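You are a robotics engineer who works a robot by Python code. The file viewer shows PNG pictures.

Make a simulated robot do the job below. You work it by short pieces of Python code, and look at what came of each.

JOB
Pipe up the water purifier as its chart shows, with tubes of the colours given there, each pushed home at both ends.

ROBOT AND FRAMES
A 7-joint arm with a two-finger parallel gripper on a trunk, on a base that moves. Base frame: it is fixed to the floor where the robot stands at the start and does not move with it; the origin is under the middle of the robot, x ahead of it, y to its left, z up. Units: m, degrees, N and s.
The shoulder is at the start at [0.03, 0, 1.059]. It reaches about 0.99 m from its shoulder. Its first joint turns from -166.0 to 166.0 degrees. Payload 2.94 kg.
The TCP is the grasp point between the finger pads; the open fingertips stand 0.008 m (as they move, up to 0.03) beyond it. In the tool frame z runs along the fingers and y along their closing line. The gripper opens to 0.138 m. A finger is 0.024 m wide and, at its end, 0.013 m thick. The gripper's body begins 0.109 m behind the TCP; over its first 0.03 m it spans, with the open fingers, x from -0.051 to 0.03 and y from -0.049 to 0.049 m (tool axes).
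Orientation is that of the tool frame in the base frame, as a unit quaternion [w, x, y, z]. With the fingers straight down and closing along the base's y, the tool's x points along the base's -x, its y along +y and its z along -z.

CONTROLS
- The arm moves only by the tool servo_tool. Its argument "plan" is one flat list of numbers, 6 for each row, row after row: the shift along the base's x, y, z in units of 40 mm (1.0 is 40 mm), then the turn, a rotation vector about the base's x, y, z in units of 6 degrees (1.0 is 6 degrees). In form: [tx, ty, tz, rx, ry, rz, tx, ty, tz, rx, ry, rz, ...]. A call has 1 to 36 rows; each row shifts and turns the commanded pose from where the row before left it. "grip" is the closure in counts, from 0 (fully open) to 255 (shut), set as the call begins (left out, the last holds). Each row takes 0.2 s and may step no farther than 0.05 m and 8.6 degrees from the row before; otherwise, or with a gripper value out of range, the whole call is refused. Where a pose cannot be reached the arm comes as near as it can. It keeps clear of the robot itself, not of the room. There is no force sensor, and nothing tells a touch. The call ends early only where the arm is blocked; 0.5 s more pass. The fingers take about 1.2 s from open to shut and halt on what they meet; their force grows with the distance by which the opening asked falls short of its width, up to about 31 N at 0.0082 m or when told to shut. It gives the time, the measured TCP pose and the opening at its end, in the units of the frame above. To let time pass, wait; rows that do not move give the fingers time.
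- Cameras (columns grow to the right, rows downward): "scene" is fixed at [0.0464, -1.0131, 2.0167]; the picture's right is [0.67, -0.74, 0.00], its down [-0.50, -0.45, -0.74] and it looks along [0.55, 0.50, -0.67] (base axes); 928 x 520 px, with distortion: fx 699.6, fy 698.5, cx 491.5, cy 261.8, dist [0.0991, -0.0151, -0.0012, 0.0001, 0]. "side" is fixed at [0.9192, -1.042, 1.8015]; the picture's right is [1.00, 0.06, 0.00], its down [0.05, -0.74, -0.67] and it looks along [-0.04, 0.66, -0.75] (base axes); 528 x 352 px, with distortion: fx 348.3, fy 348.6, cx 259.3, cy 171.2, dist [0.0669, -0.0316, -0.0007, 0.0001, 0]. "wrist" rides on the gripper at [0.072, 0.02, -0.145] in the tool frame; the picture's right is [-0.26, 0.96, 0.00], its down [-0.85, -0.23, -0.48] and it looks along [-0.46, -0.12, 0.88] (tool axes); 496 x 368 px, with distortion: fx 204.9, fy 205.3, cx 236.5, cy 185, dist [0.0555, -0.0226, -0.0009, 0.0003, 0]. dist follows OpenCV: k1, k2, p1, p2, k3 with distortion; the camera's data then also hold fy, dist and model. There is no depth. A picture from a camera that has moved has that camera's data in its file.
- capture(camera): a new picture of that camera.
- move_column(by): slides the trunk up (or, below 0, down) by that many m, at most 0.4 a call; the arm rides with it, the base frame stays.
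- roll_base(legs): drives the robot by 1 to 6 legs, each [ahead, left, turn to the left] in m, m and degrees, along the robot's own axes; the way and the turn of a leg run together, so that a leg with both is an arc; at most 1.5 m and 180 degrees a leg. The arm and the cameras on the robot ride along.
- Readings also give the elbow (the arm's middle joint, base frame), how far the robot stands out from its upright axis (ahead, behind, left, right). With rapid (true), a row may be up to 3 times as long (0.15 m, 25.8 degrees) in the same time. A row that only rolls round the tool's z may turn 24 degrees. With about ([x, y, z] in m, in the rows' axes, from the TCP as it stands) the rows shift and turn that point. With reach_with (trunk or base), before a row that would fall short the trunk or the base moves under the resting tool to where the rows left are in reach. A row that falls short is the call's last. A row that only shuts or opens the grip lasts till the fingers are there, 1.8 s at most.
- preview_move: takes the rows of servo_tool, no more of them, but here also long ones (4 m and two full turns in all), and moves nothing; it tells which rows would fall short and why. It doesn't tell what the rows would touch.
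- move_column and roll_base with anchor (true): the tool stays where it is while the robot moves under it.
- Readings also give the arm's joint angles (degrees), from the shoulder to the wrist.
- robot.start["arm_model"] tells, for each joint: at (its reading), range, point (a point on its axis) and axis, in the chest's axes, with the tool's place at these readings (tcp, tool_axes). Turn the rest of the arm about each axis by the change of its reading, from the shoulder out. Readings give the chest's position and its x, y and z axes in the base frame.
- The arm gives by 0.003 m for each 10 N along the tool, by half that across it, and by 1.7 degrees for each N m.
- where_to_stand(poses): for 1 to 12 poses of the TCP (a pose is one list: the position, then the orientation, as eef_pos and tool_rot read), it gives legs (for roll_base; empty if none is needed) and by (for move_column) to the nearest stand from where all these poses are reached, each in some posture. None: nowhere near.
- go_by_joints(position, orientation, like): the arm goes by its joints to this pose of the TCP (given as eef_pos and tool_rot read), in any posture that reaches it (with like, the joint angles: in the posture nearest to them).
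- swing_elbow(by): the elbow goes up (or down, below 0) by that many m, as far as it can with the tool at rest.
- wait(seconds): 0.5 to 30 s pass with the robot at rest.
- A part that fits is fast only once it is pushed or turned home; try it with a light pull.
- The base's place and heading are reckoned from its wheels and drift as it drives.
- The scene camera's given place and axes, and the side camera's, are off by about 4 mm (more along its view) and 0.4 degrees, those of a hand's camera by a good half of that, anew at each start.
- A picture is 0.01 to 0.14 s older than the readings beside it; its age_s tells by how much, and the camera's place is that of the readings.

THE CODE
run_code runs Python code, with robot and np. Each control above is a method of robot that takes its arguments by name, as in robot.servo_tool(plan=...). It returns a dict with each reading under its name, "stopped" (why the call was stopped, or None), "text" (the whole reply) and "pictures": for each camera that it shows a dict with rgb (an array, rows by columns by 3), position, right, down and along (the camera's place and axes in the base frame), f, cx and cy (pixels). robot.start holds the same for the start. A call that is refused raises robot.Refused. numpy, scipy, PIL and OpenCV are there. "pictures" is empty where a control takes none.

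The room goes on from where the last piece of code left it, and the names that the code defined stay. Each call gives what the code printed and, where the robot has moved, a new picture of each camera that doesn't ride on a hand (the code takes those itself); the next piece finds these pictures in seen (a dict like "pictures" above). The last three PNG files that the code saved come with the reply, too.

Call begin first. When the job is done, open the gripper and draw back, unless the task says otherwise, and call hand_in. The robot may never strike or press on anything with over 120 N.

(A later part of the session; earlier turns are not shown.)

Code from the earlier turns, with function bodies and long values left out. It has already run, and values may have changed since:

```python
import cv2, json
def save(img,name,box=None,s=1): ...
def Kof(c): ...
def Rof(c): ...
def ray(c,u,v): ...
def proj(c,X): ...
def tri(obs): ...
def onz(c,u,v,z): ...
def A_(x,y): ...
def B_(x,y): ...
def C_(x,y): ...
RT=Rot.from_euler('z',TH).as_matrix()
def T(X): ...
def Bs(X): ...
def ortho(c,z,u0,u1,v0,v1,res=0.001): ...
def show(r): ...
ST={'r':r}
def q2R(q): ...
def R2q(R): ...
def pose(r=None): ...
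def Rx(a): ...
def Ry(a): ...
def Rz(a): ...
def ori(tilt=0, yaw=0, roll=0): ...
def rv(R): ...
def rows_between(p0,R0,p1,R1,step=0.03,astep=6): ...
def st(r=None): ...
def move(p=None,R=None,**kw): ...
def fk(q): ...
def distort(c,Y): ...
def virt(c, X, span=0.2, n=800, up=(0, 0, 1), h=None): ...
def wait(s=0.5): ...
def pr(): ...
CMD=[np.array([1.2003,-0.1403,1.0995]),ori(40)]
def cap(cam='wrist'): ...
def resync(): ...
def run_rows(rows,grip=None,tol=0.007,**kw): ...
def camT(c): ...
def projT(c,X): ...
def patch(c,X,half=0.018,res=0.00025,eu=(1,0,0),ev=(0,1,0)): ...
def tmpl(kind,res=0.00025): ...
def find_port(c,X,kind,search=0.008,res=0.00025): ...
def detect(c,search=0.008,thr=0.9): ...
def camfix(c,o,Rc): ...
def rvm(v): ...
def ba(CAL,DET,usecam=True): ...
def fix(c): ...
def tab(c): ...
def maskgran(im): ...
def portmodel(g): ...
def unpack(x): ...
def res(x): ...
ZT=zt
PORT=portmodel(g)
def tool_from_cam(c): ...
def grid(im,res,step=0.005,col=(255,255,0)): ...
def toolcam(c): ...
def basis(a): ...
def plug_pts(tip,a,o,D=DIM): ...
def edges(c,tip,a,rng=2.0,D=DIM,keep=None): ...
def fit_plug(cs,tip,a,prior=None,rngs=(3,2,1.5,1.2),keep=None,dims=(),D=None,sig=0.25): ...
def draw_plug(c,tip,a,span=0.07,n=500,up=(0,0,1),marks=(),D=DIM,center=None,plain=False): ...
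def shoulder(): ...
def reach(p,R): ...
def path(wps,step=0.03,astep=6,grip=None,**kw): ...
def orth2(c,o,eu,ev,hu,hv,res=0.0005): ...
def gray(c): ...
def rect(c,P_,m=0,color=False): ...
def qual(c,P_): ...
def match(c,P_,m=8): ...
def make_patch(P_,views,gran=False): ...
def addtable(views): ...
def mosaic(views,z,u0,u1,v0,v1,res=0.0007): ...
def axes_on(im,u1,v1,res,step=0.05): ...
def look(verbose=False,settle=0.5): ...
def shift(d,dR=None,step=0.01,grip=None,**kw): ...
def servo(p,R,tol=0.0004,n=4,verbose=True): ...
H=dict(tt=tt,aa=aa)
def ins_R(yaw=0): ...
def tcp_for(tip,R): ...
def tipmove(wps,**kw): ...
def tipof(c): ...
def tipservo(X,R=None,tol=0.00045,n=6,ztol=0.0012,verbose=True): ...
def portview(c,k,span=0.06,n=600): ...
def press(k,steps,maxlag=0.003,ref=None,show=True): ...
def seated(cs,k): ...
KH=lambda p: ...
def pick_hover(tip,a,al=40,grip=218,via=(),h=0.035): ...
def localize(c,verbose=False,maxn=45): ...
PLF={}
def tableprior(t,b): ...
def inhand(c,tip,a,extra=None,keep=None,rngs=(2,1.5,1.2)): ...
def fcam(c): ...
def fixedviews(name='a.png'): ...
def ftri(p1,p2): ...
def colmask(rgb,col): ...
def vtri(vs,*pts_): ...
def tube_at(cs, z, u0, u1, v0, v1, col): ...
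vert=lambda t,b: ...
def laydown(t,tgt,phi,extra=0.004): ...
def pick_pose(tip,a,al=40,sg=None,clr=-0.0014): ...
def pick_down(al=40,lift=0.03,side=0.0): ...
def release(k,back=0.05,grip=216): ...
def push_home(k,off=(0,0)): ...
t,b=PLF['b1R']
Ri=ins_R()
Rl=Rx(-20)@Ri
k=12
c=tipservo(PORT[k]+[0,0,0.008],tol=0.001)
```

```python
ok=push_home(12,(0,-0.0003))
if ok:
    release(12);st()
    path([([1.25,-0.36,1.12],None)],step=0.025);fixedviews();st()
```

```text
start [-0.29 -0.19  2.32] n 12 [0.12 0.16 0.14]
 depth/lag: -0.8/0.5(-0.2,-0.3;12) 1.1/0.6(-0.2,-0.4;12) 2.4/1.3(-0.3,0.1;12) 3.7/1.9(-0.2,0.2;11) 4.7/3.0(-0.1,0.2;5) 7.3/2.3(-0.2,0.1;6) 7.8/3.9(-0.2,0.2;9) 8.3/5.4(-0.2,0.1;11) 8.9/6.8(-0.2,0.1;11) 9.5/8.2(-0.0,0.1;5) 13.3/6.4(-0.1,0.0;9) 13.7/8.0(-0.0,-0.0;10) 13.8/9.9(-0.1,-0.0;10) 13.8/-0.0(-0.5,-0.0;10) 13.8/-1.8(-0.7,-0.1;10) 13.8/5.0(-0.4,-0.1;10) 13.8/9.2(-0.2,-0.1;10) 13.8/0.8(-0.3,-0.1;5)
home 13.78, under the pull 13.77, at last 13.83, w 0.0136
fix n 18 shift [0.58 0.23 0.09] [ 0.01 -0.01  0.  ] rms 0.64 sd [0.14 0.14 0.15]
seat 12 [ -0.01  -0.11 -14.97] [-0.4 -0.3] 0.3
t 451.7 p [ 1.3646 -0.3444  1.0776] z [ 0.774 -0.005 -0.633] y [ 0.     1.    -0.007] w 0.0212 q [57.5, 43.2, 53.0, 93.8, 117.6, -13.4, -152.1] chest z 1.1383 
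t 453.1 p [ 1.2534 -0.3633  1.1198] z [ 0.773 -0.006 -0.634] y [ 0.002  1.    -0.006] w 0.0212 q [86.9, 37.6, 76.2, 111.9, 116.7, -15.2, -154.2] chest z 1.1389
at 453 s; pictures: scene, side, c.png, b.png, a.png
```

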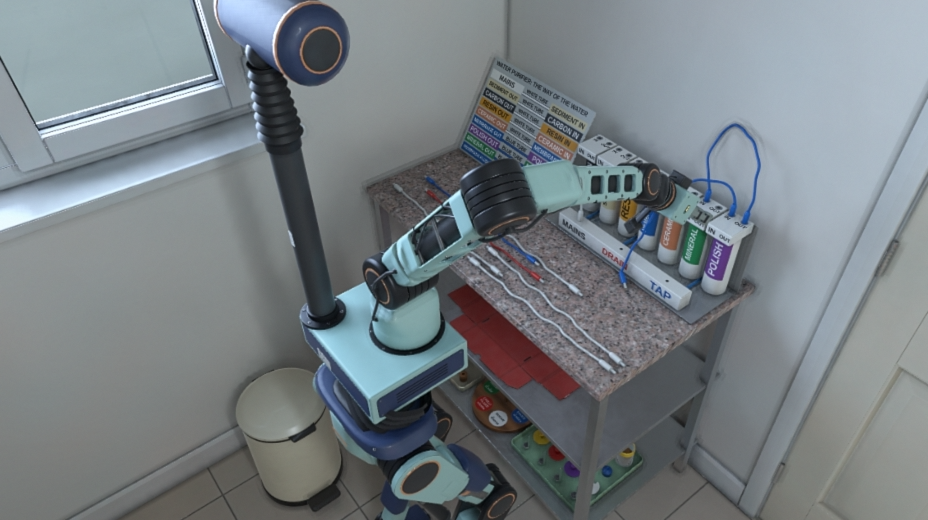

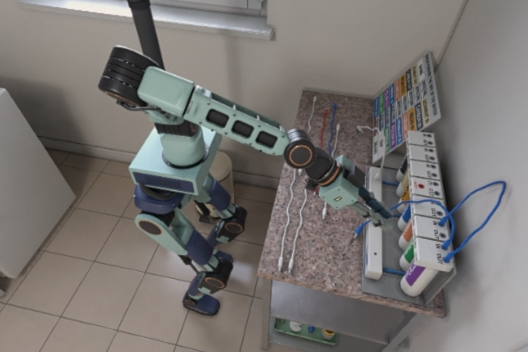

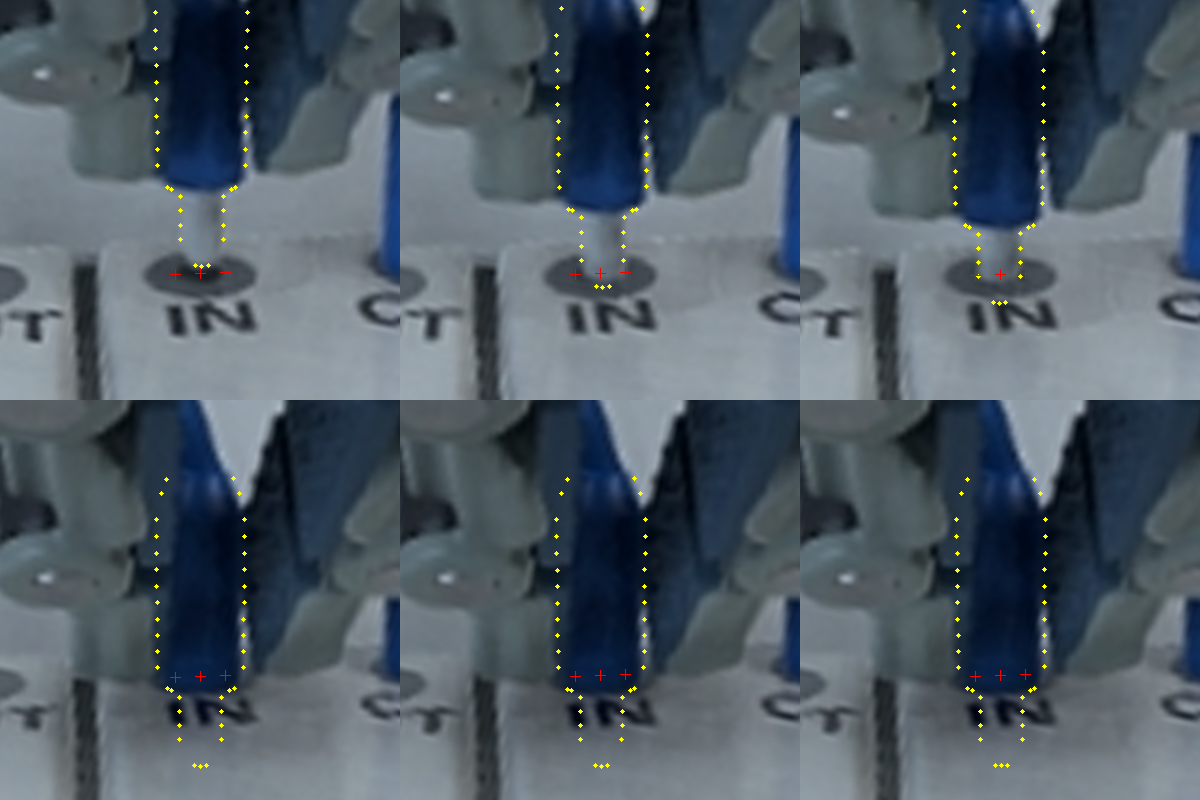

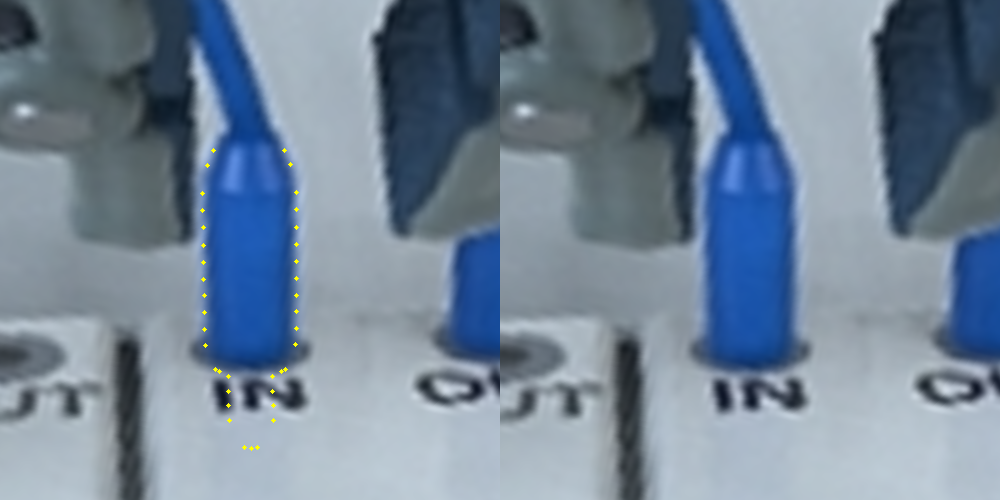

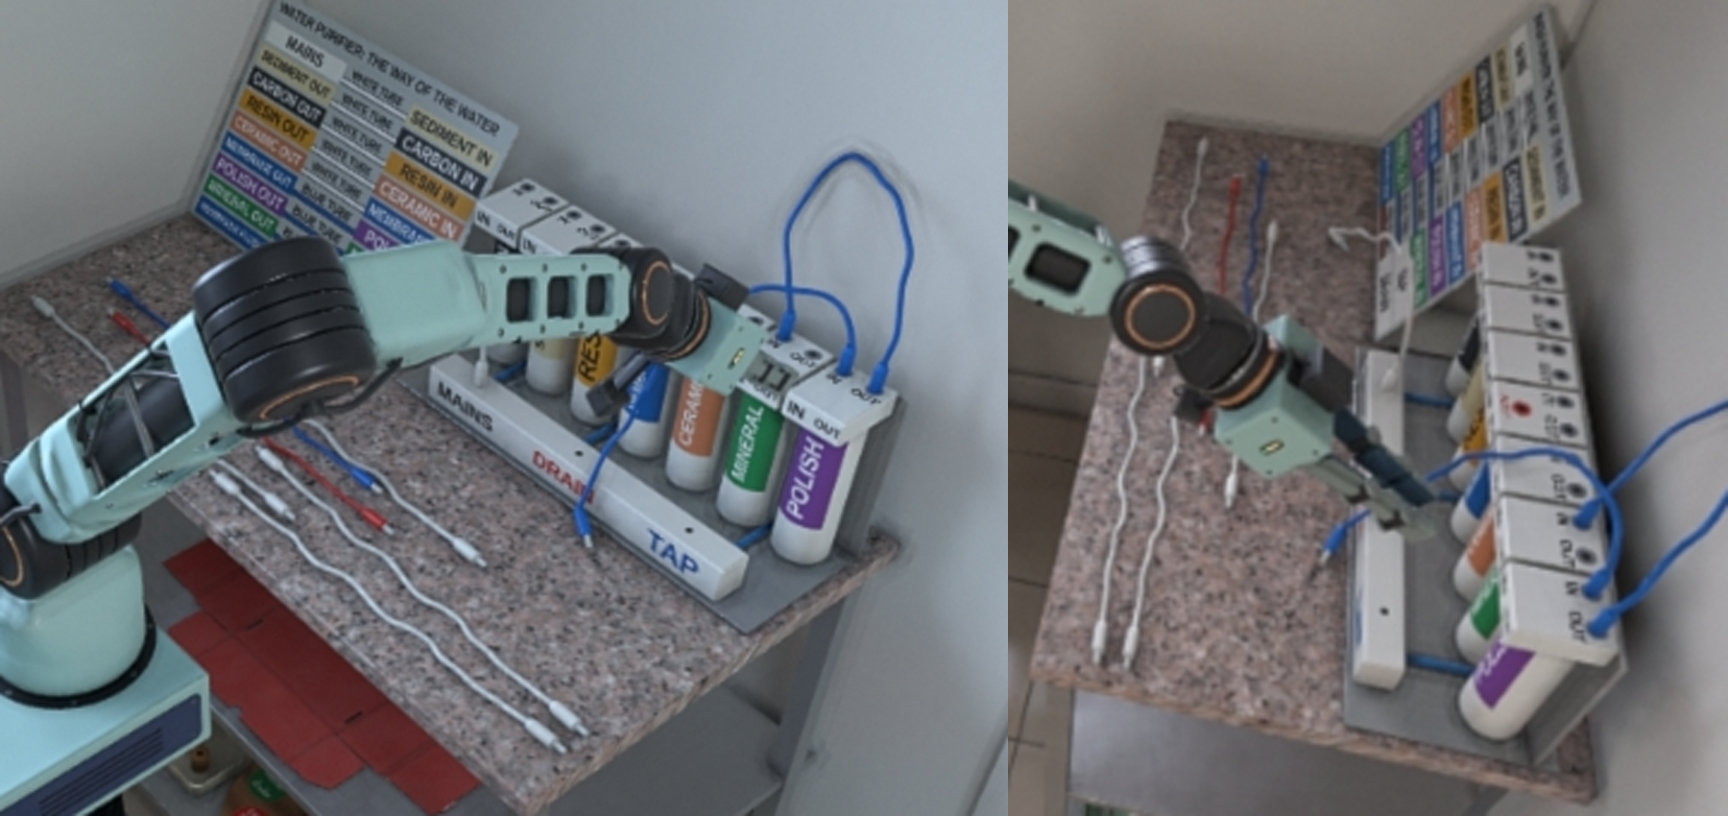

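```python
def unwind(p,R,like=None):
    p=np.array(p,float)
    if like is None:
        w=p-0.272*R[:,2]-shoulder();like=[-np.degrees(np.arctan2(w[1],w[0])),25,0,105,0,40,0]
    r=robot.go_by_joints(position=[float(x) for x in Bs(p)],orientation=[float(x) for x in R2q(RT@R)],like=[float(x) for x in like]);ST['r']=r
    wait(0.5);resync();st()
move([1.13,-0.33,1.13],ori(40,0));st()
unwind([1.10,-0.28,1.10],ori(15,0))
move([1.17,-0.26,0.89],ori(20,30),grip=100);cs=[look(True)];st()
move([1.17,-0.22,0.885],ori(20,0));cs.append(look(True))
move([1.17,-0.18,0.885],ori(20,-40));cs.append(look(True));st()
vs=[virt(c_,[1.24,-0.22,0.825],0.12,500) for c_ in cs]
save(np.hstack([v['rgb'] for v in vs]),'b.png')
```

```text
t 454.6 p [ 1.1332 -0.3343  1.1302] z [ 0.652 -0.009 -0.758] y [ 0.008  1.    -0.005] w 0.0212 q [110.6, 42.8, 104.3, 124.4, 120.4, -35.2, -156.0] chest z 1.1389 
t 458.6 p [ 1.0997 -0.2804  1.1011] z [ 0.259 -0.001 -0.966] y [-0.001  1.    -0.001] w 0.0212 q [43.7, 4.1, 25.4, 114.1, 3.9, 47.9, -20.3] chest z 1.1388 
fix n 44 shift [-0.81  1.25 -0.33] [ 0.01 -0.02 -0.02] rms 0.55 sd [0.14 0.15 0.13]
t 461.1 p [ 1.169  -0.2593  0.8901] z [ 0.298  0.173 -0.939] y [-0.497  0.868  0.002] w 0.0842 q [41.5, 36.6, 26.0, 113.1, 1.3, 20.5, -52.4] chest z 1.1384 
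fix n 47 shift [-0.76 -0.38 -0.13] [0.   0.01 0.  ] rms 0.51 sd [0.12 0.13 0.09]
fix n 45 shift [-0.33 -0.95 -0.8 ] [ 0.04 -0.02 -0.05] rms 0.90 sd [0.15 0.16 0.12]
t 465.3 p [ 1.1697 -0.1791  0.8848] z [ 0.271 -0.219 -0.937] y [0.641 0.768 0.006] w 0.0842 q [-33.3, 38.1, -35.4, 116.6, 21.9, 17.4, 26.9] chest z 1.1384
at 465 s; pictures: scene, side, b.png
```

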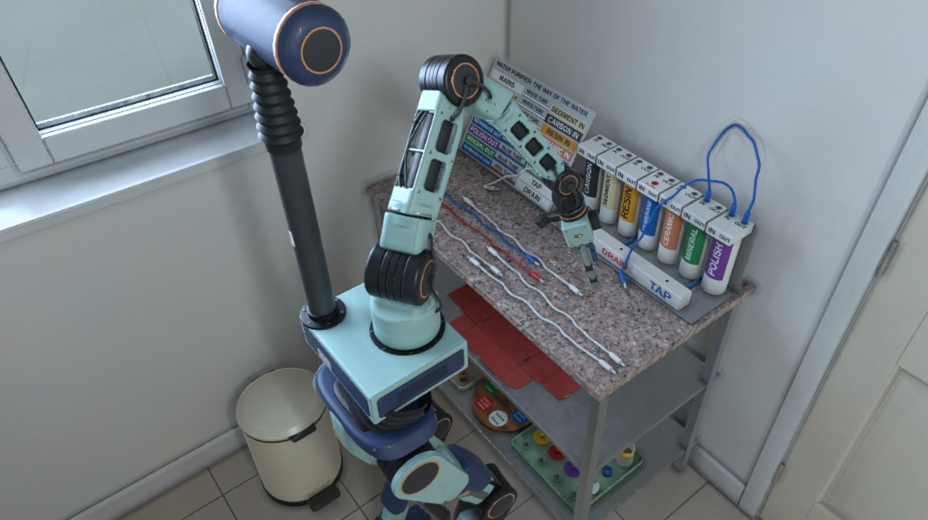

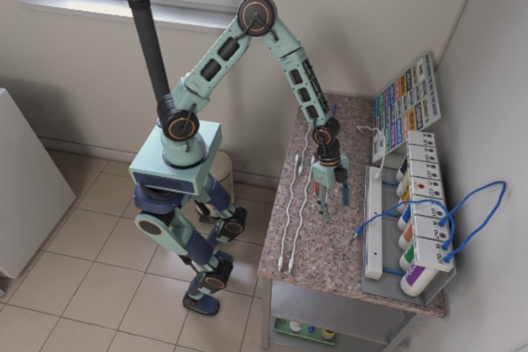

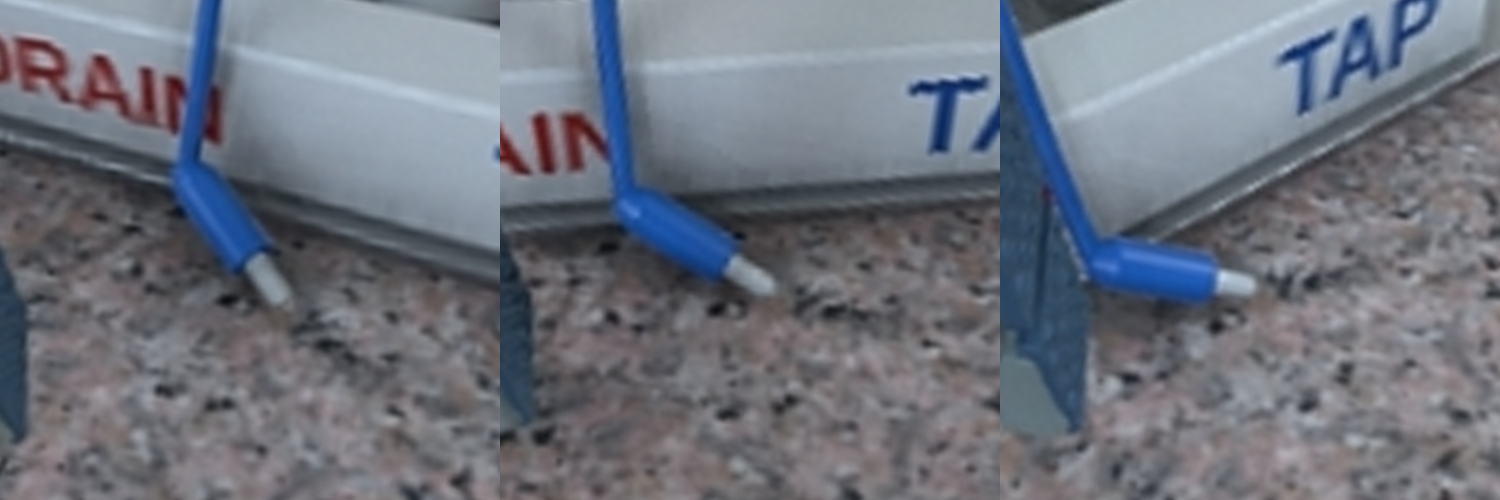

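```python
tp,e1=vtri(vs,(284,301),(772,289),(1254,285));hg,e2=vtri(vs,(187,172),(624,202),(1095,258));print(tp,e1,hg,e2)
a0=(tp-hg)/np.linalg.norm(tp-hg)
t,b,info=fit_plug(cs,tp,a0);print(t,b,info['rms'],info['sd'],'h',t[2]-ZT,'hinge',t-0.0465*b)
save(np.hstack([draw_plug(c_,t,b,0.08,400) for c_ in cs]),'b.png')
for z in (0.85,0.87,0.89,0.91): print(tube_at(cs[:2],z,1.24,1.33,-0.25,-0.17,'blue'))
```

```text
[ 1.2461 -0.2266  0.805 ] [0.0001, 0.0002, 0.0001] [ 1.2636 -0.191   0.8232] [0.0004, 0.0006, 0.0004]
[ 1.247  -0.226   0.8047] [-0.3495 -0.8128 -0.4661] 0.9174593530719939 [0.2596 0.1024 0.2578 0.39   0.3097] h 0.0028340681122761557 hinge [ 1.2633 -0.1882  0.8263]
(array([ 1.2782, -0.19  ,  0.85  ]), array([0.0059, 0.0019, 0.    ]), np.int64(303))
(array([ 1.288 , -0.1892,  0.87  ]), array([0.0065, 0.0018, 0.    ]), np.int64(366))
(array([ 1.3075, -0.1857,  0.89  ]), array([0.0218, 0.0075, 0.    ]), np.int64(1322))
(array([ 1.3069, -0.1854,  0.91  ]), array([0.0142, 0.0096, 0.    ]), np.int64(2053))
at 465 s; pictures: b.png
```

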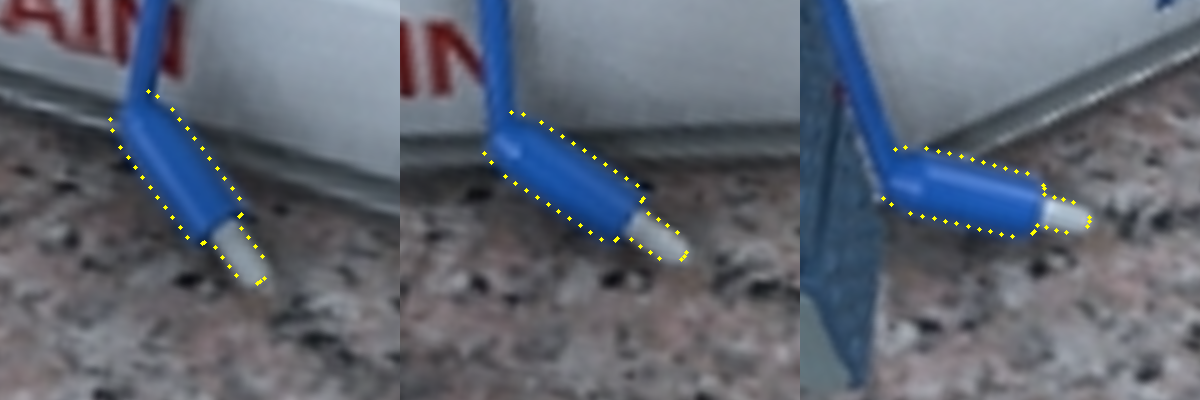

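```python
def pinch(G,tilt=40,yaw=0,via=()):
    Rg=ori(tilt,yaw);pg=np.array(G)-Rg@[0,0,0.012]
    path(list(via)+[(pg-0.05*Rg[:,2],Rg)],grip=195);move(pg,Rg,step=0.012)
    run_rows([[0]*6]*3,grip=248);w=ST['r']['gripper_width'];print('pinch w',w)
    if w<0.0043: raise RuntimeError('no tube in the fingers')
    return pg
pg=pinch([1.293,-0.189,0.882],via=[([1.17,-0.19,0.93],ori(30,0))])
path([(pg+[-0.01,0,0.025],None),(pg+[-0.04,-0.02,0.04],None),(pg+[-0.075,-0.06,0.04],None)],step=0.008)
wait(2);c=look(True);st()
fixedviews();v=virt(c,c['p']+[0,0,-0.07],0.25,700);save(v['rgb'],'b.png')
```

```text
pinch w 0.0052
fix n 35 shift [0.97 0.7  1.06] [ 0.02 -0.01 -0.05] rms 0.70 sd [0.09 0.17 0.17]
t 476.4 p [ 1.2106 -0.2492  0.9288] z [ 0.64   0.004 -0.769] y [-0.003  1.     0.002] w 0.0052 q [31.3, 29.4, 18.7, 126.5, -10.3, -13.0, -6.9] chest z 1.1384
at 476 s; pictures: scene, side, a.png, b.png
```

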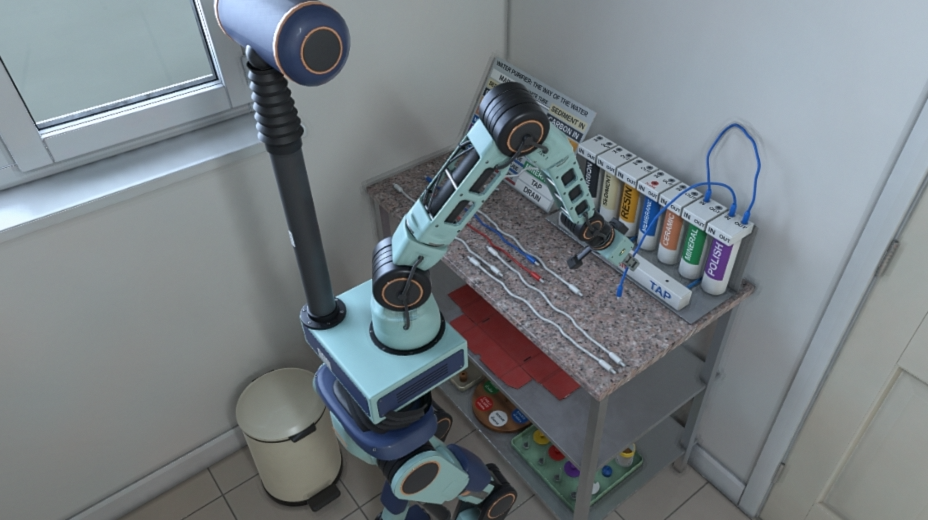

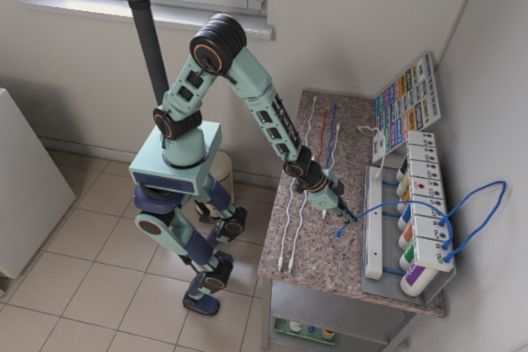

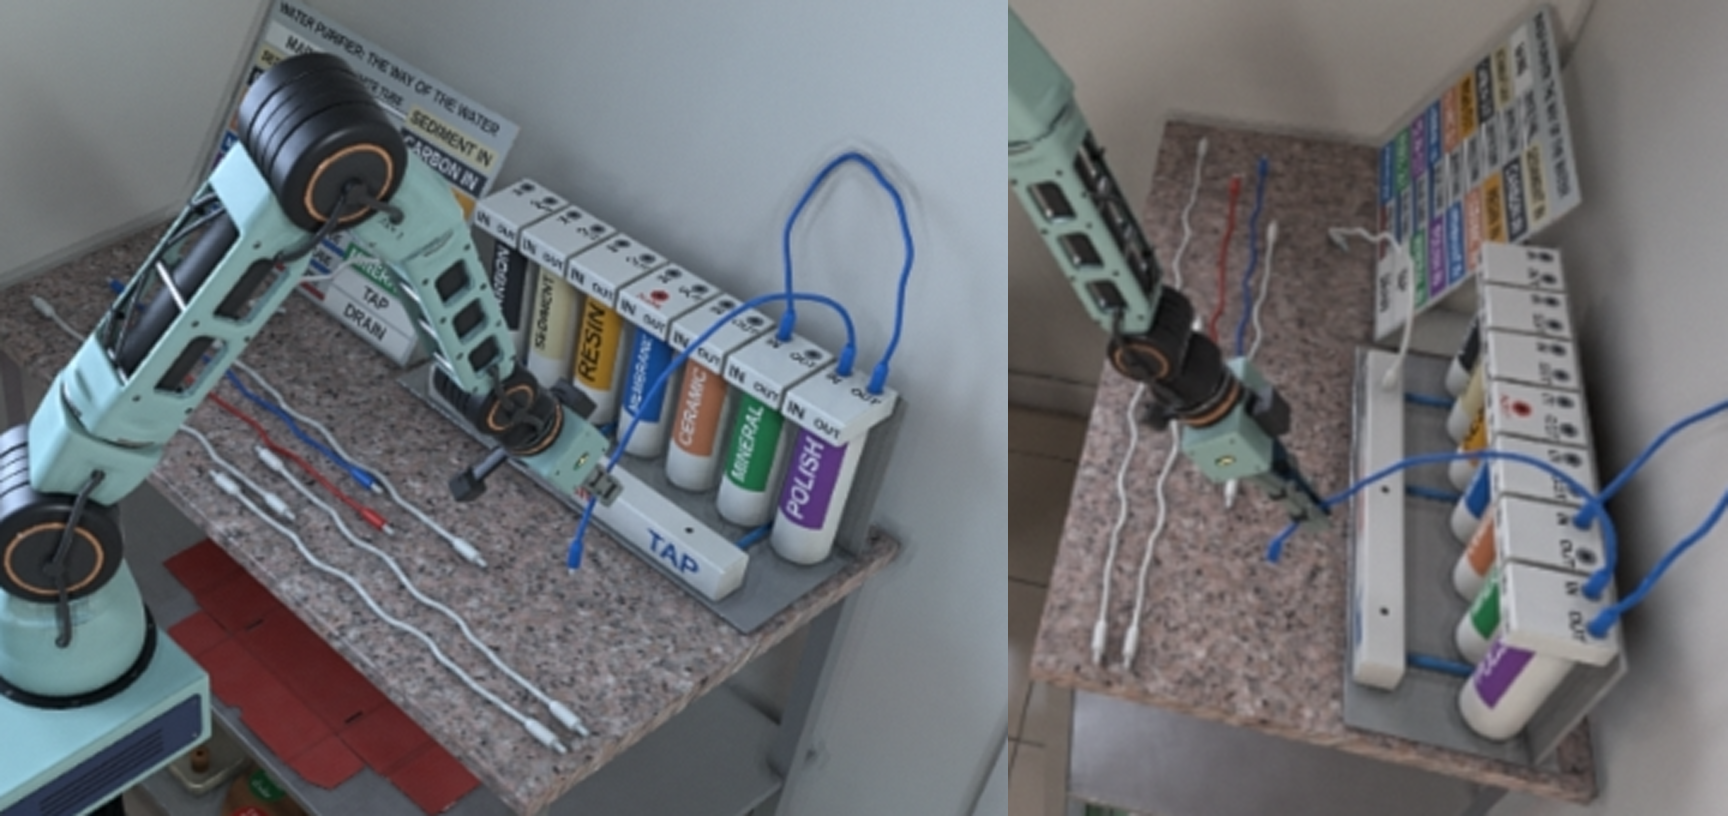

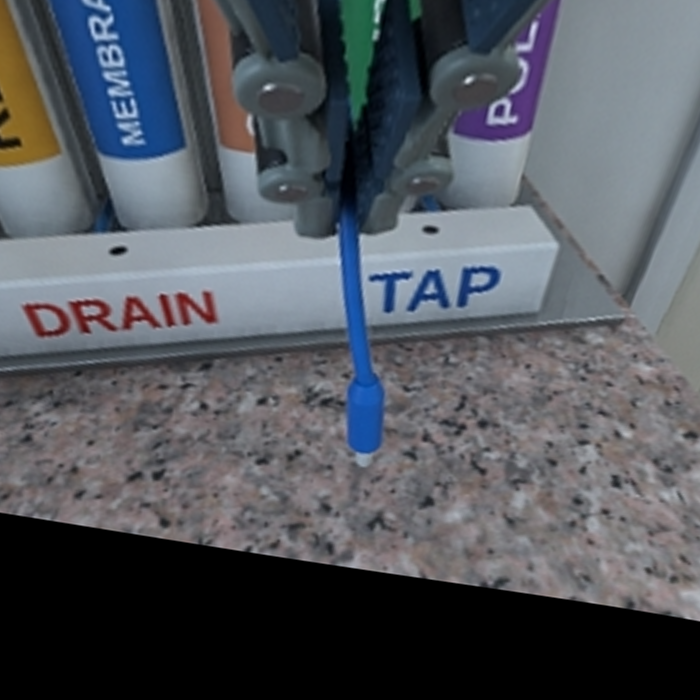

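```python
def dangle_fit(c,v,px,X):
    o,d=ray(v,*px);o=T(o);d=T(d);X2=o+d*(np.linalg.norm(X-o))
    t,b,info=fit_plug([c],X2-[0,0,0.029],[0,0,-1],prior=vert,rngs=(4,3,2,1.2));print(t,b,info['rms'],info['sd']);return t
X,e=ftri((575,552),(1275,550));print(X,e)
t=dangle_fit(c,v,(365,417),X)
laydown(t,[1.172,-0.24],175,extra=-0.003)
run_rows([[0]*6]*3,grip=200);wait(1);shift(-0.05*CMD[1][:,2],step=0.012)
def tailviews(X,span=0.12,yaws=(30,-5,-40),back=0.07,z=0.885):
    cs=[]
    for yw in yaws:
        move([X[0]-back,X[1]-0.001*yw,z],ori(15,yw),grip=100);cs.append(look())
    vs=[virt(c_,X,span,500) for c_ in cs];save(np.hstack([v['rgb'] for v in vs]),'b.png');return cs,vs
cs,vs=tailviews([1.225,-0.23,0.812]);fixedviews();
```

```text
[ 1.1903 -0.2537  0.851 ] [0.0012, 0.0012]
[ 1.1944 -0.252   0.8152] [-0.0126  0.0033 -0.9999] 0.7641641792987798 [0.6893 0.1615 0.9777 0.2385 0.1538]
at 492 s; pictures: scene, side, b.png, a.png
```

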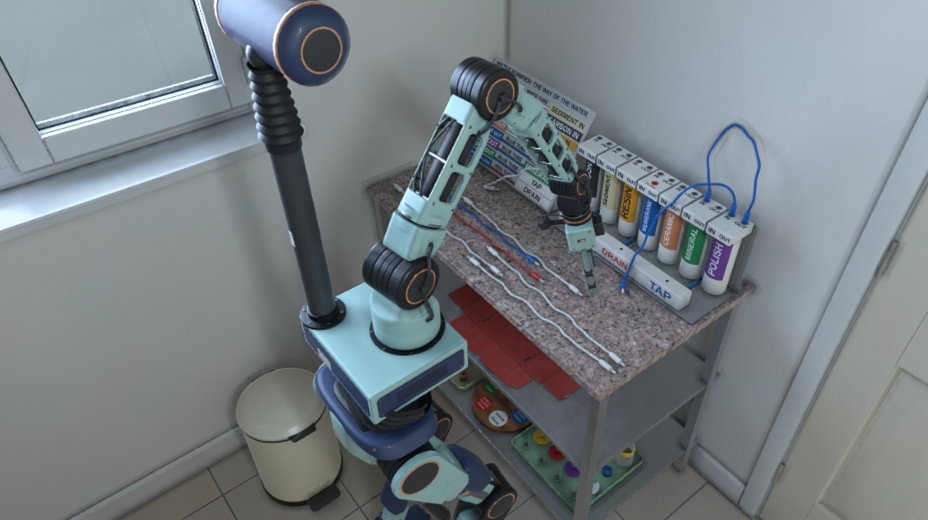

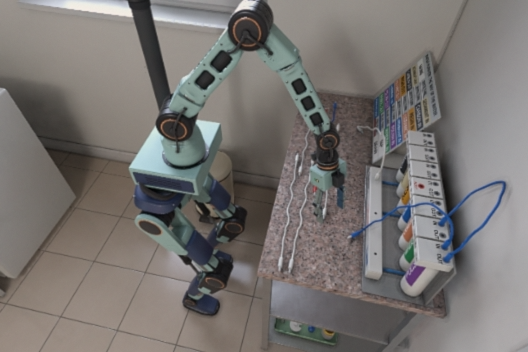

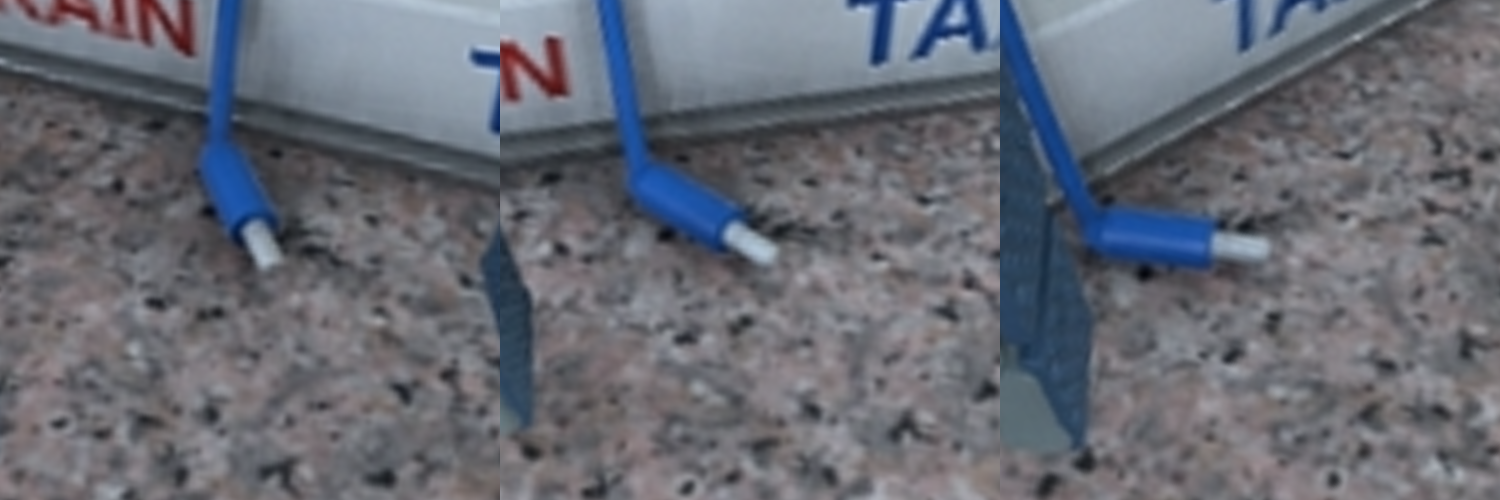

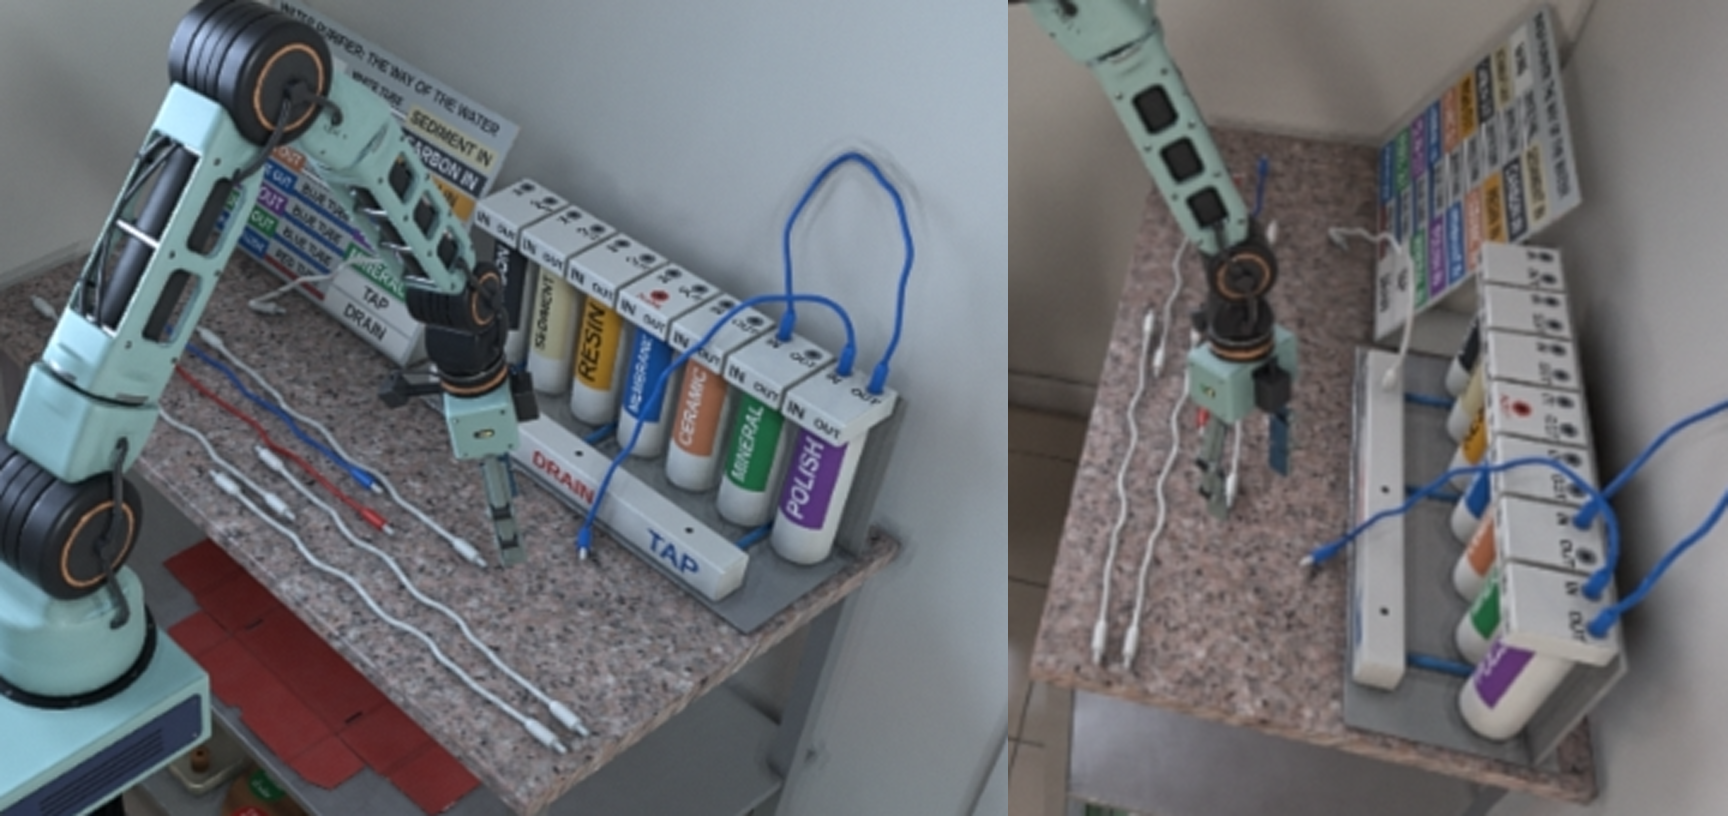

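```python
def boxpts(x0,x1,y0,y1,z0,z1,h=0.004):
    g=[np.linspace(a,b,max(2,int((b-a)/h)+1)) for a,b in((x0,x1),(y0,y1),(z0,z1))]
    X=np.stack(np.meshgrid(*g,indexing='ij'),-1).reshape(-1,3)
    m=(np.isclose(X,[x0,y0,z0])|np.isclose(X,[x1,y1,z1])).any(1);return X[m]
def hand_pts(w):
    f=np.vstack([boxpts(-.012,.012,w/2,w/2+.013,-.01,.027),boxpts(-.014,.014,w/2,w/2+.022,-.02,0),boxpts(-.012,.012,w/2,w/2+.018,-.04,-.02),boxpts(-.014,.014,w/2,w/2+.024,-.06,-.04),boxpts(-.012,.012,.015,.049,-.109,-.06,.008)])
    return dict(finger=np.vstack([f,f*[1,-1,1]]),body=np.vstack([boxpts(-.031,.031,-.052,.052,-.17,-.109,.008),boxpts(-.053,-.03,-.028,.028,-.19,-.125,.008),boxpts(-.045,.045,-.045,.045,-.31,-.17,.01)]),cam=boxpts(.03,.11,0,.05,-.195,-.135,.01))
ENV={'block':((1.2818,-.359,.8),(1.32,.058,.8517)),'plate':((1.27,-.39,.8),(1.445,.09,.806)),'heads':((1.364,-.393,.988),(1.445,.091,1.0164)),'cart':((1.372,-.39,.8),(1.445,.09,.99)),'wall':((1.505,-2,0),(2,2,3))}
def clear(p,R,w=0.024,extra={}):
    out={}
    for part,X in hand_pts(w).items():
        Y=X@R.T+p;best=(9,None)
        for nme,(lo,hi) in {**ENV,**extra}.items():
            q=np.maximum(np.array(lo)-Y,Y-np.array(hi));d=(np.linalg.norm(np.maximum(q,0),axis=1)+np.minimum(q.max(1),0)).min()
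            if d<best[0]: best=(d,nme)
        nn=np.array([-0.26,0,0.152]);nn/=np.linalg.norm(nn)
        q=np.stack([(Y-[1.298,0,0.8])@nn,0.12-Y[:,1],Y[:,2]-1.065],1);d=(np.linalg.norm(np.maximum(q,0),axis=1)+np.minimum(q.max(1),0)).min()
        if d<best[0]: best=(d,'chart')
        out[part]='%.0f %s, table %.0f'%(best[0]*1000,best[1],(Y[:,2].min()-ZT)*1000)
    return out
def tailfit(cs,vs,tips,hinges):
    tp,e1=vtri(vs,*tips);hg,e2=vtri(vs,*hinges);a0=(tp-hg)/np.linalg.norm(tp-hg)
    t,b,info=fit_plug(cs,tp,a0);print(max(e1),max(e2),t,b,'rms %.2f'%info['rms'],info['sd'][:3].round(2),'h %.1f'%((t[2]-ZT)*1000),'hinge',t-0.0465*b,'phi %.0f'%(np.degrees(np.arctan2(b[1],b[0]))%360))
    save(np.hstack([draw_plug(c_,t,b,0.08,400) for c_ in cs]),'c.png');return t,b
t,b=tailfit(cs,vs,[(270,260),(772,257),(1268,249)],[(216,150),(640,176),(1095,229)])
for al in (10,15,20,25,30,35): print(al,clear(*pick_pose([t[0],t[1],ZT+0.0065],[b[0],b[1],0],al)))
for z in (0.83,0.85,0.87): print(tube_at(cs[:2],z,1.24,1.30,-0.25,-0.17,'blue'))
```

```text
0.0008 0.0004 [ 1.2252 -0.2351  0.8088] [-0.7865 -0.6168  0.0304] rms 0.91 [0.19 0.16 0.3 ] h 6.9 hinge [ 1.2618 -0.2065  0.8074] phi 218
10 {'finger': '-4 block, table 0', 'body': '23 heads, table 131', 'cam': '110 heads, table 167'}
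15 {'finger': '-6 block, table 0', 'body': '8 heads, table 126', 'cam': '95 heads, table 167'}
20 {'finger': '-8 block, table 0', 'body': '-6 heads, table 121', 'cam': '80 heads, table 167'}
25 {'finger': '-10 block, table -0', 'body': '-12 heads, table 115', 'cam': '65 heads, table 165'}
30 {'finger': '-12 block, table -0', 'body': '-16 cart, table 108', 'cam': '51 heads, table 161'}
35 {'finger': '-14 block, table -0', 'body': '-28 cart, table 100', 'cam': '37 heads, table 157'}
(array([ 1.2691, -0.2064,  0.83  ]), array([0.0076, 0.0016, 0.    ]), np.int64(320))
(array([ 1.2772, -0.2056,  0.85  ]), array([0.0068, 0.0015, 0.    ]), np.int64(370))
(array([ 1.2871, -0.2054,  0.87  ]), array([0.0069, 0.0014, 0.    ]), np.int64(397))
at 492 s; pictures: c.png
```

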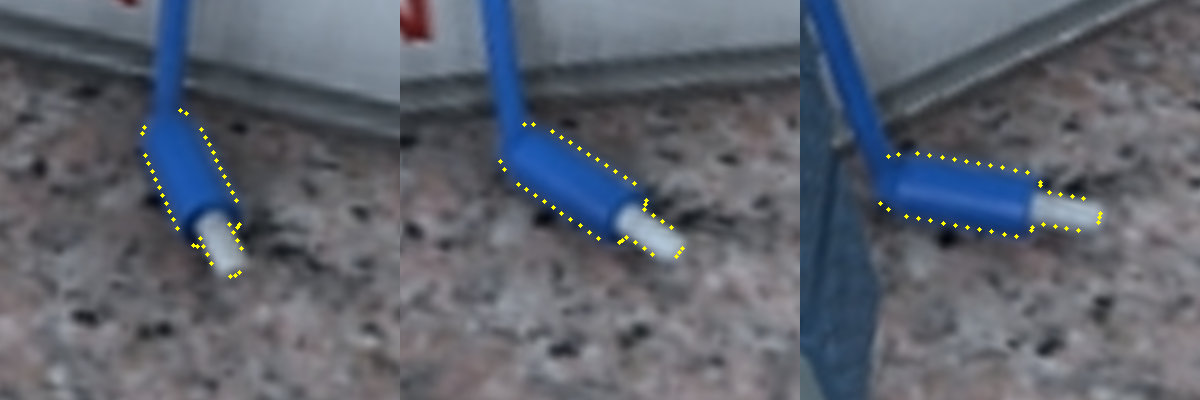

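```python
def gcount(w): return int(round(255*(1-w/0.138)))
def comb(t,b,phi,al,wopen,dh=0.0035):
    hg=t-0.0465*b;a_=np.array([np.cos(np.radians(phi)),np.sin(np.radians(phi)),0]);tp=hg+0.0465*a_;tp[2]=ZT+0.0066
    pp,Rp=pick_pose(tp,a_,al);print(clear(pp+[0,0,dh],Rp,wopen),clear(pp,Rp,0.02))
    path([(pp+[-0.04,0,0.05],Rp),(pp+[0,0,0.025],Rp)],grip=gcount(wopen),step=0.02)
    c=look();shift(pp+[0,0,0.009]-c['p']);c=look();shift(pp+[0,0,dh]-c['p']);c=look();print('at',((c['p']-pp)*1000).round(1));im0=draw_plug(c,t,b,0.1,500,up=-a_)
    for w in np.linspace(wopen,0.0145,5)[1:]: run_rows([[0]*6],grip=gcount(w))
    run_rows([[0]*6],grip=gcount(0.02));c=look()
    t2,b2,info=fit_plug([c],tp,a_,prior=tableprior,rngs=(4,3,2,1.2));print('plug',t2,b2,'rms %.2f'%info['rms']);ST['plug']=(t2,b2)
    save(np.hstack([im0,draw_plug(c,t2,b2,0.1,500,up=-a_)]),'b.png')
comb(t,b,187,10,0.062);fixedviews();
```

```text
{'finger': '9 plate, table 4', 'body': '28 heads, table 134', 'cam': '112 heads, table 171'} {'finger': '11 plate, table 0', 'body': '28 heads, table 131', 'cam': '112 heads, table 167'}
at [-1.1 -0.5  3. ]
plug [ 1.2164 -0.2138  0.8086] [-0.9755 -0.2198  0.0038] rms 0.77
at 501 s; pictures: scene, side, b.png, a.png
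```

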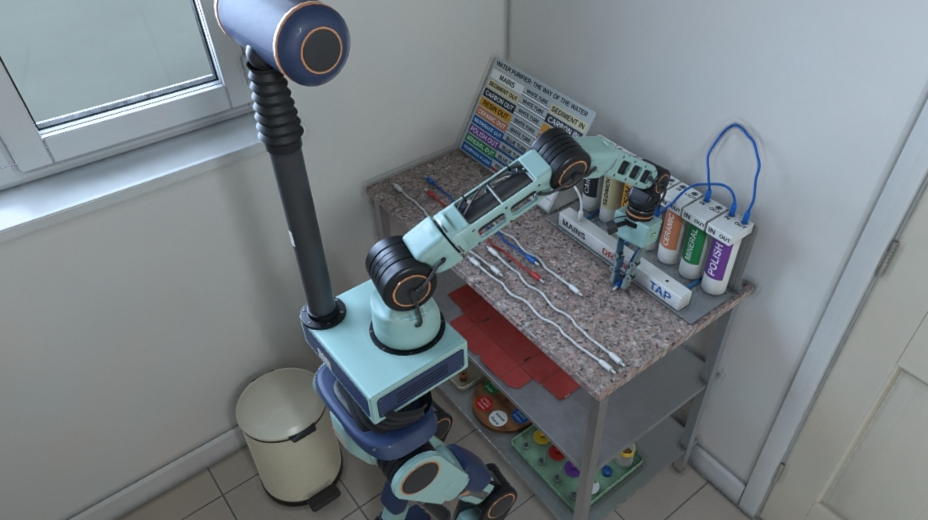

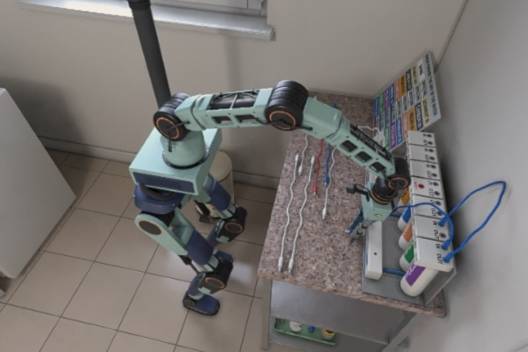

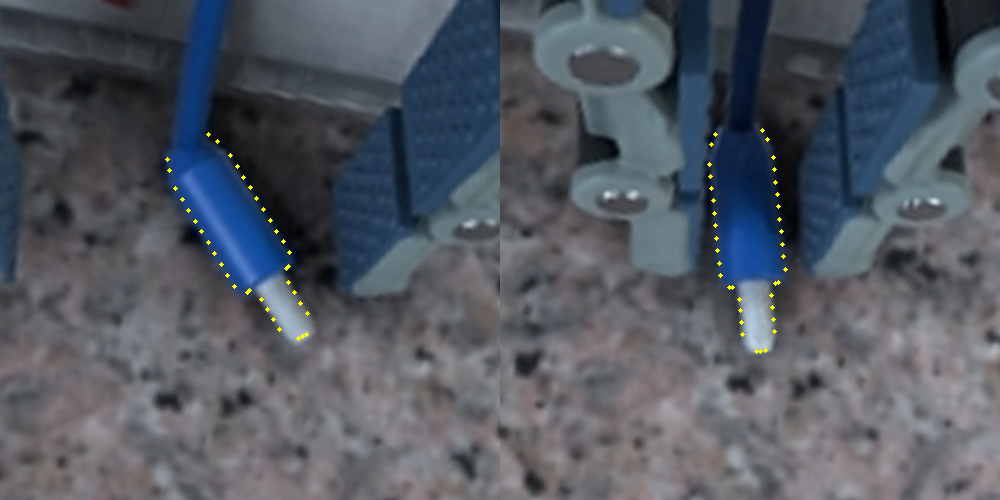

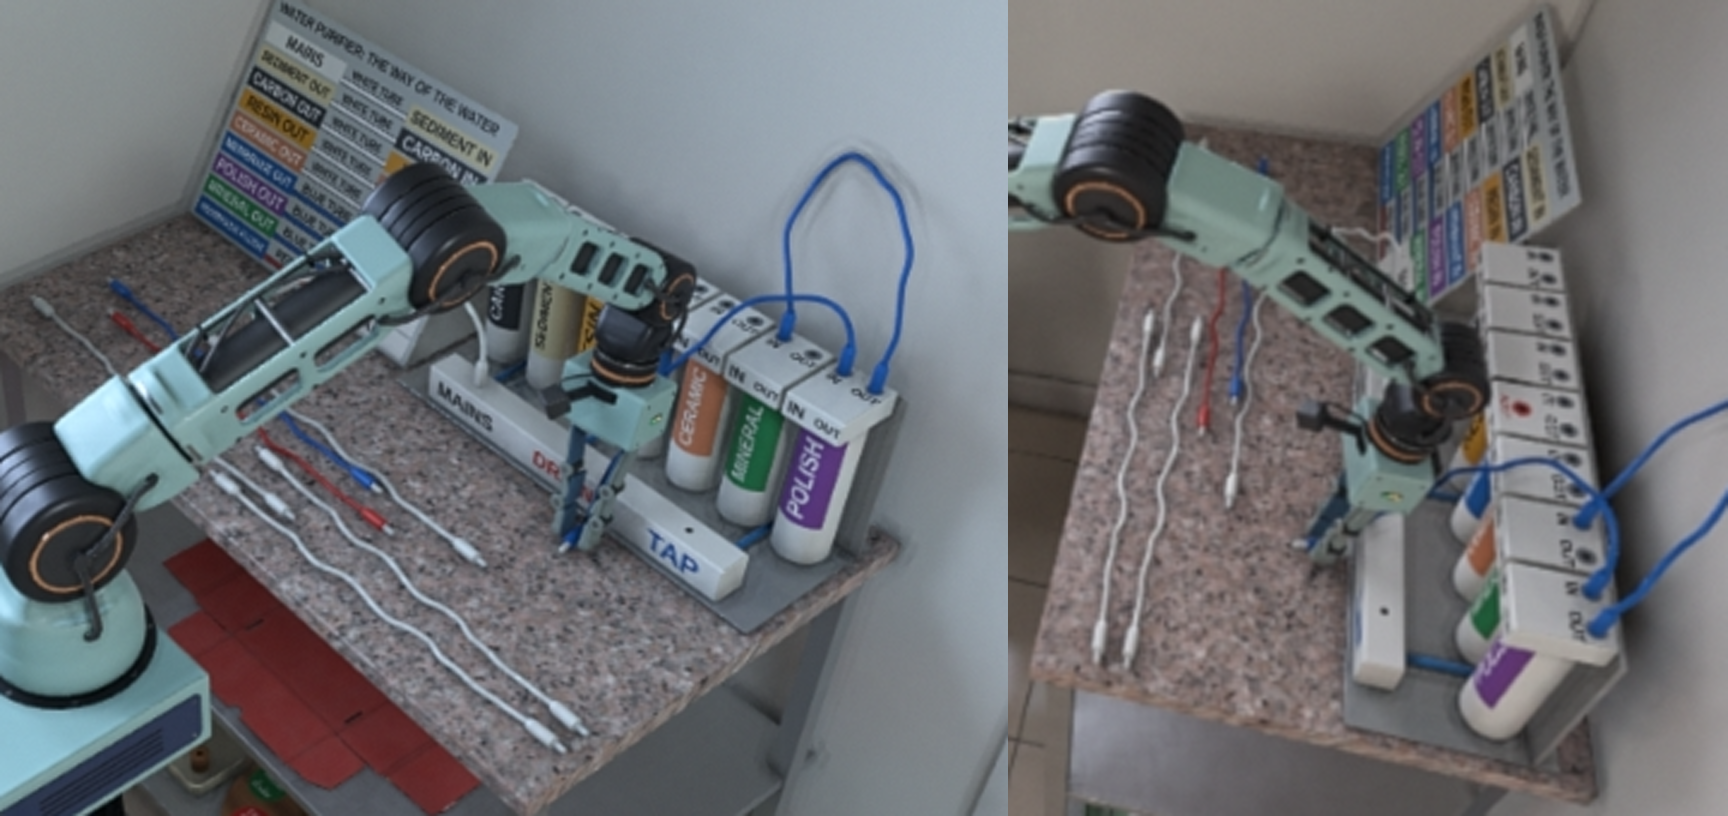

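```python
def grab(al,lift=0.02,keepyaw=True):
    tip,a=ST['plug'];c=ST['c']
    if keepyaw:
        x=c['R'][:,0].copy();x[2]=0;x/=np.linalg.norm(x);tip2=tip-0.028*a+0.028*x
    else:
        x=np.array([a[0],a[1],0]);x/=np.linalg.norm(x);tip2=tip
    pp,Rp=pick_pose([tip2[0],tip2[1],ZT+0.0065],x,al);print(clear(pp,Rp,0.02))
    shift(pp-c['p'],None if keepyaw else rvm(rv(Rp@c['R'].T)));c=look();print('down',((c['p']-pp)*1000).round(2))
    if c['p'][2]-pp[2]>0.0006:
        shift([0,0,-0.001]);c=look();print('down',((c['p']-pp)*1000).round(2))
    im0=draw_plug(c,tip,a,0.07,500,up=-a)
    if c['p'][2]-pp[2]>0.002: save(im0,'b.png');raise RuntimeError('held up')
    run_rows([[0]*6]*3,grip=255);c=look();ST['cg']=c
    t,b,tt,aa,info=inhand(c,tip2,x,tableprior,KH,rngs=(3,2,1.5,1.2));H.update(tt=tt,aa=aa)
    print('w',c['w'],'tt',tt,'alpha %.1f'%np.degrees(np.arctan2(aa[2],aa[0])),aa,'rms %.2f'%info['rms'],info['n'],'tip beyond fingers %.1f'%(1000*(aa@(tt-[0.012,0,0.0275]))))
    im1=draw_plug(c,t,b,0.07,500,up=-b)
    shift([-0.004,0,lift],step=0.015);c=look();t,b=tipof(c)
    save(np.hstack([im0,im1,draw_plug(c,t,b,0.07,500,up=-b)]),'b.png')
def hoverview(k,h=0.009):
    c=tipservo(PORT[k]+[0,0,h],tol=0.001)
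    fixedviews();save(np.hstack([cv2.resize(c['rgb'][::-1,::-1],(809,600),interpolation=cv2.INTER_CUBIC),portview(c,k)]),'c.png');st()
grab(10)
Ri=ins_R();k=7
tipmove([([1.20,-0.20,0.93],ori(15,0)),([1.27,-0.18,1.03],ori(55,0)),([1.34,-0.168,1.045],Ri),(PORT[k]+[0,0,0.018],Ri)],step=0.02,astep=5)
hoverview(k)
```

```text
{'finger': '11 plate, table 0', 'body': '27 heads, table 131', 'cam': '112 heads, table 167'}
down [-0.13  0.03  0.16]
w 0.0123 tt [0.0302 0.0006 0.0278] alpha 9.6 [ 0.9859 -0.0028  0.1676] rms 0.85 [27] tip beyond fingers 18.0
 tip e [ 0.44 -1.59 -7.76] [-0.14  0.02  0.  ] n 4 [0.22 0.11 0.1 ]
 tip e [-0.14 -0.04 -0.86] [-0.12  0.03  0.  ] n 5 [0.12 0.1  0.09]
t 512.7 p [ 1.4052 -0.1687  1.0598] z [ 0.985 -0.004 -0.17 ] y [0.004 1.    0.004] w 0.0123 q [2.1, 40.9, 0.1, 108.4, -1.9, -49.6, 1.2] chest z 1.1384
at 513 s; pictures: scene, side, b.png, a.png, c.png
```

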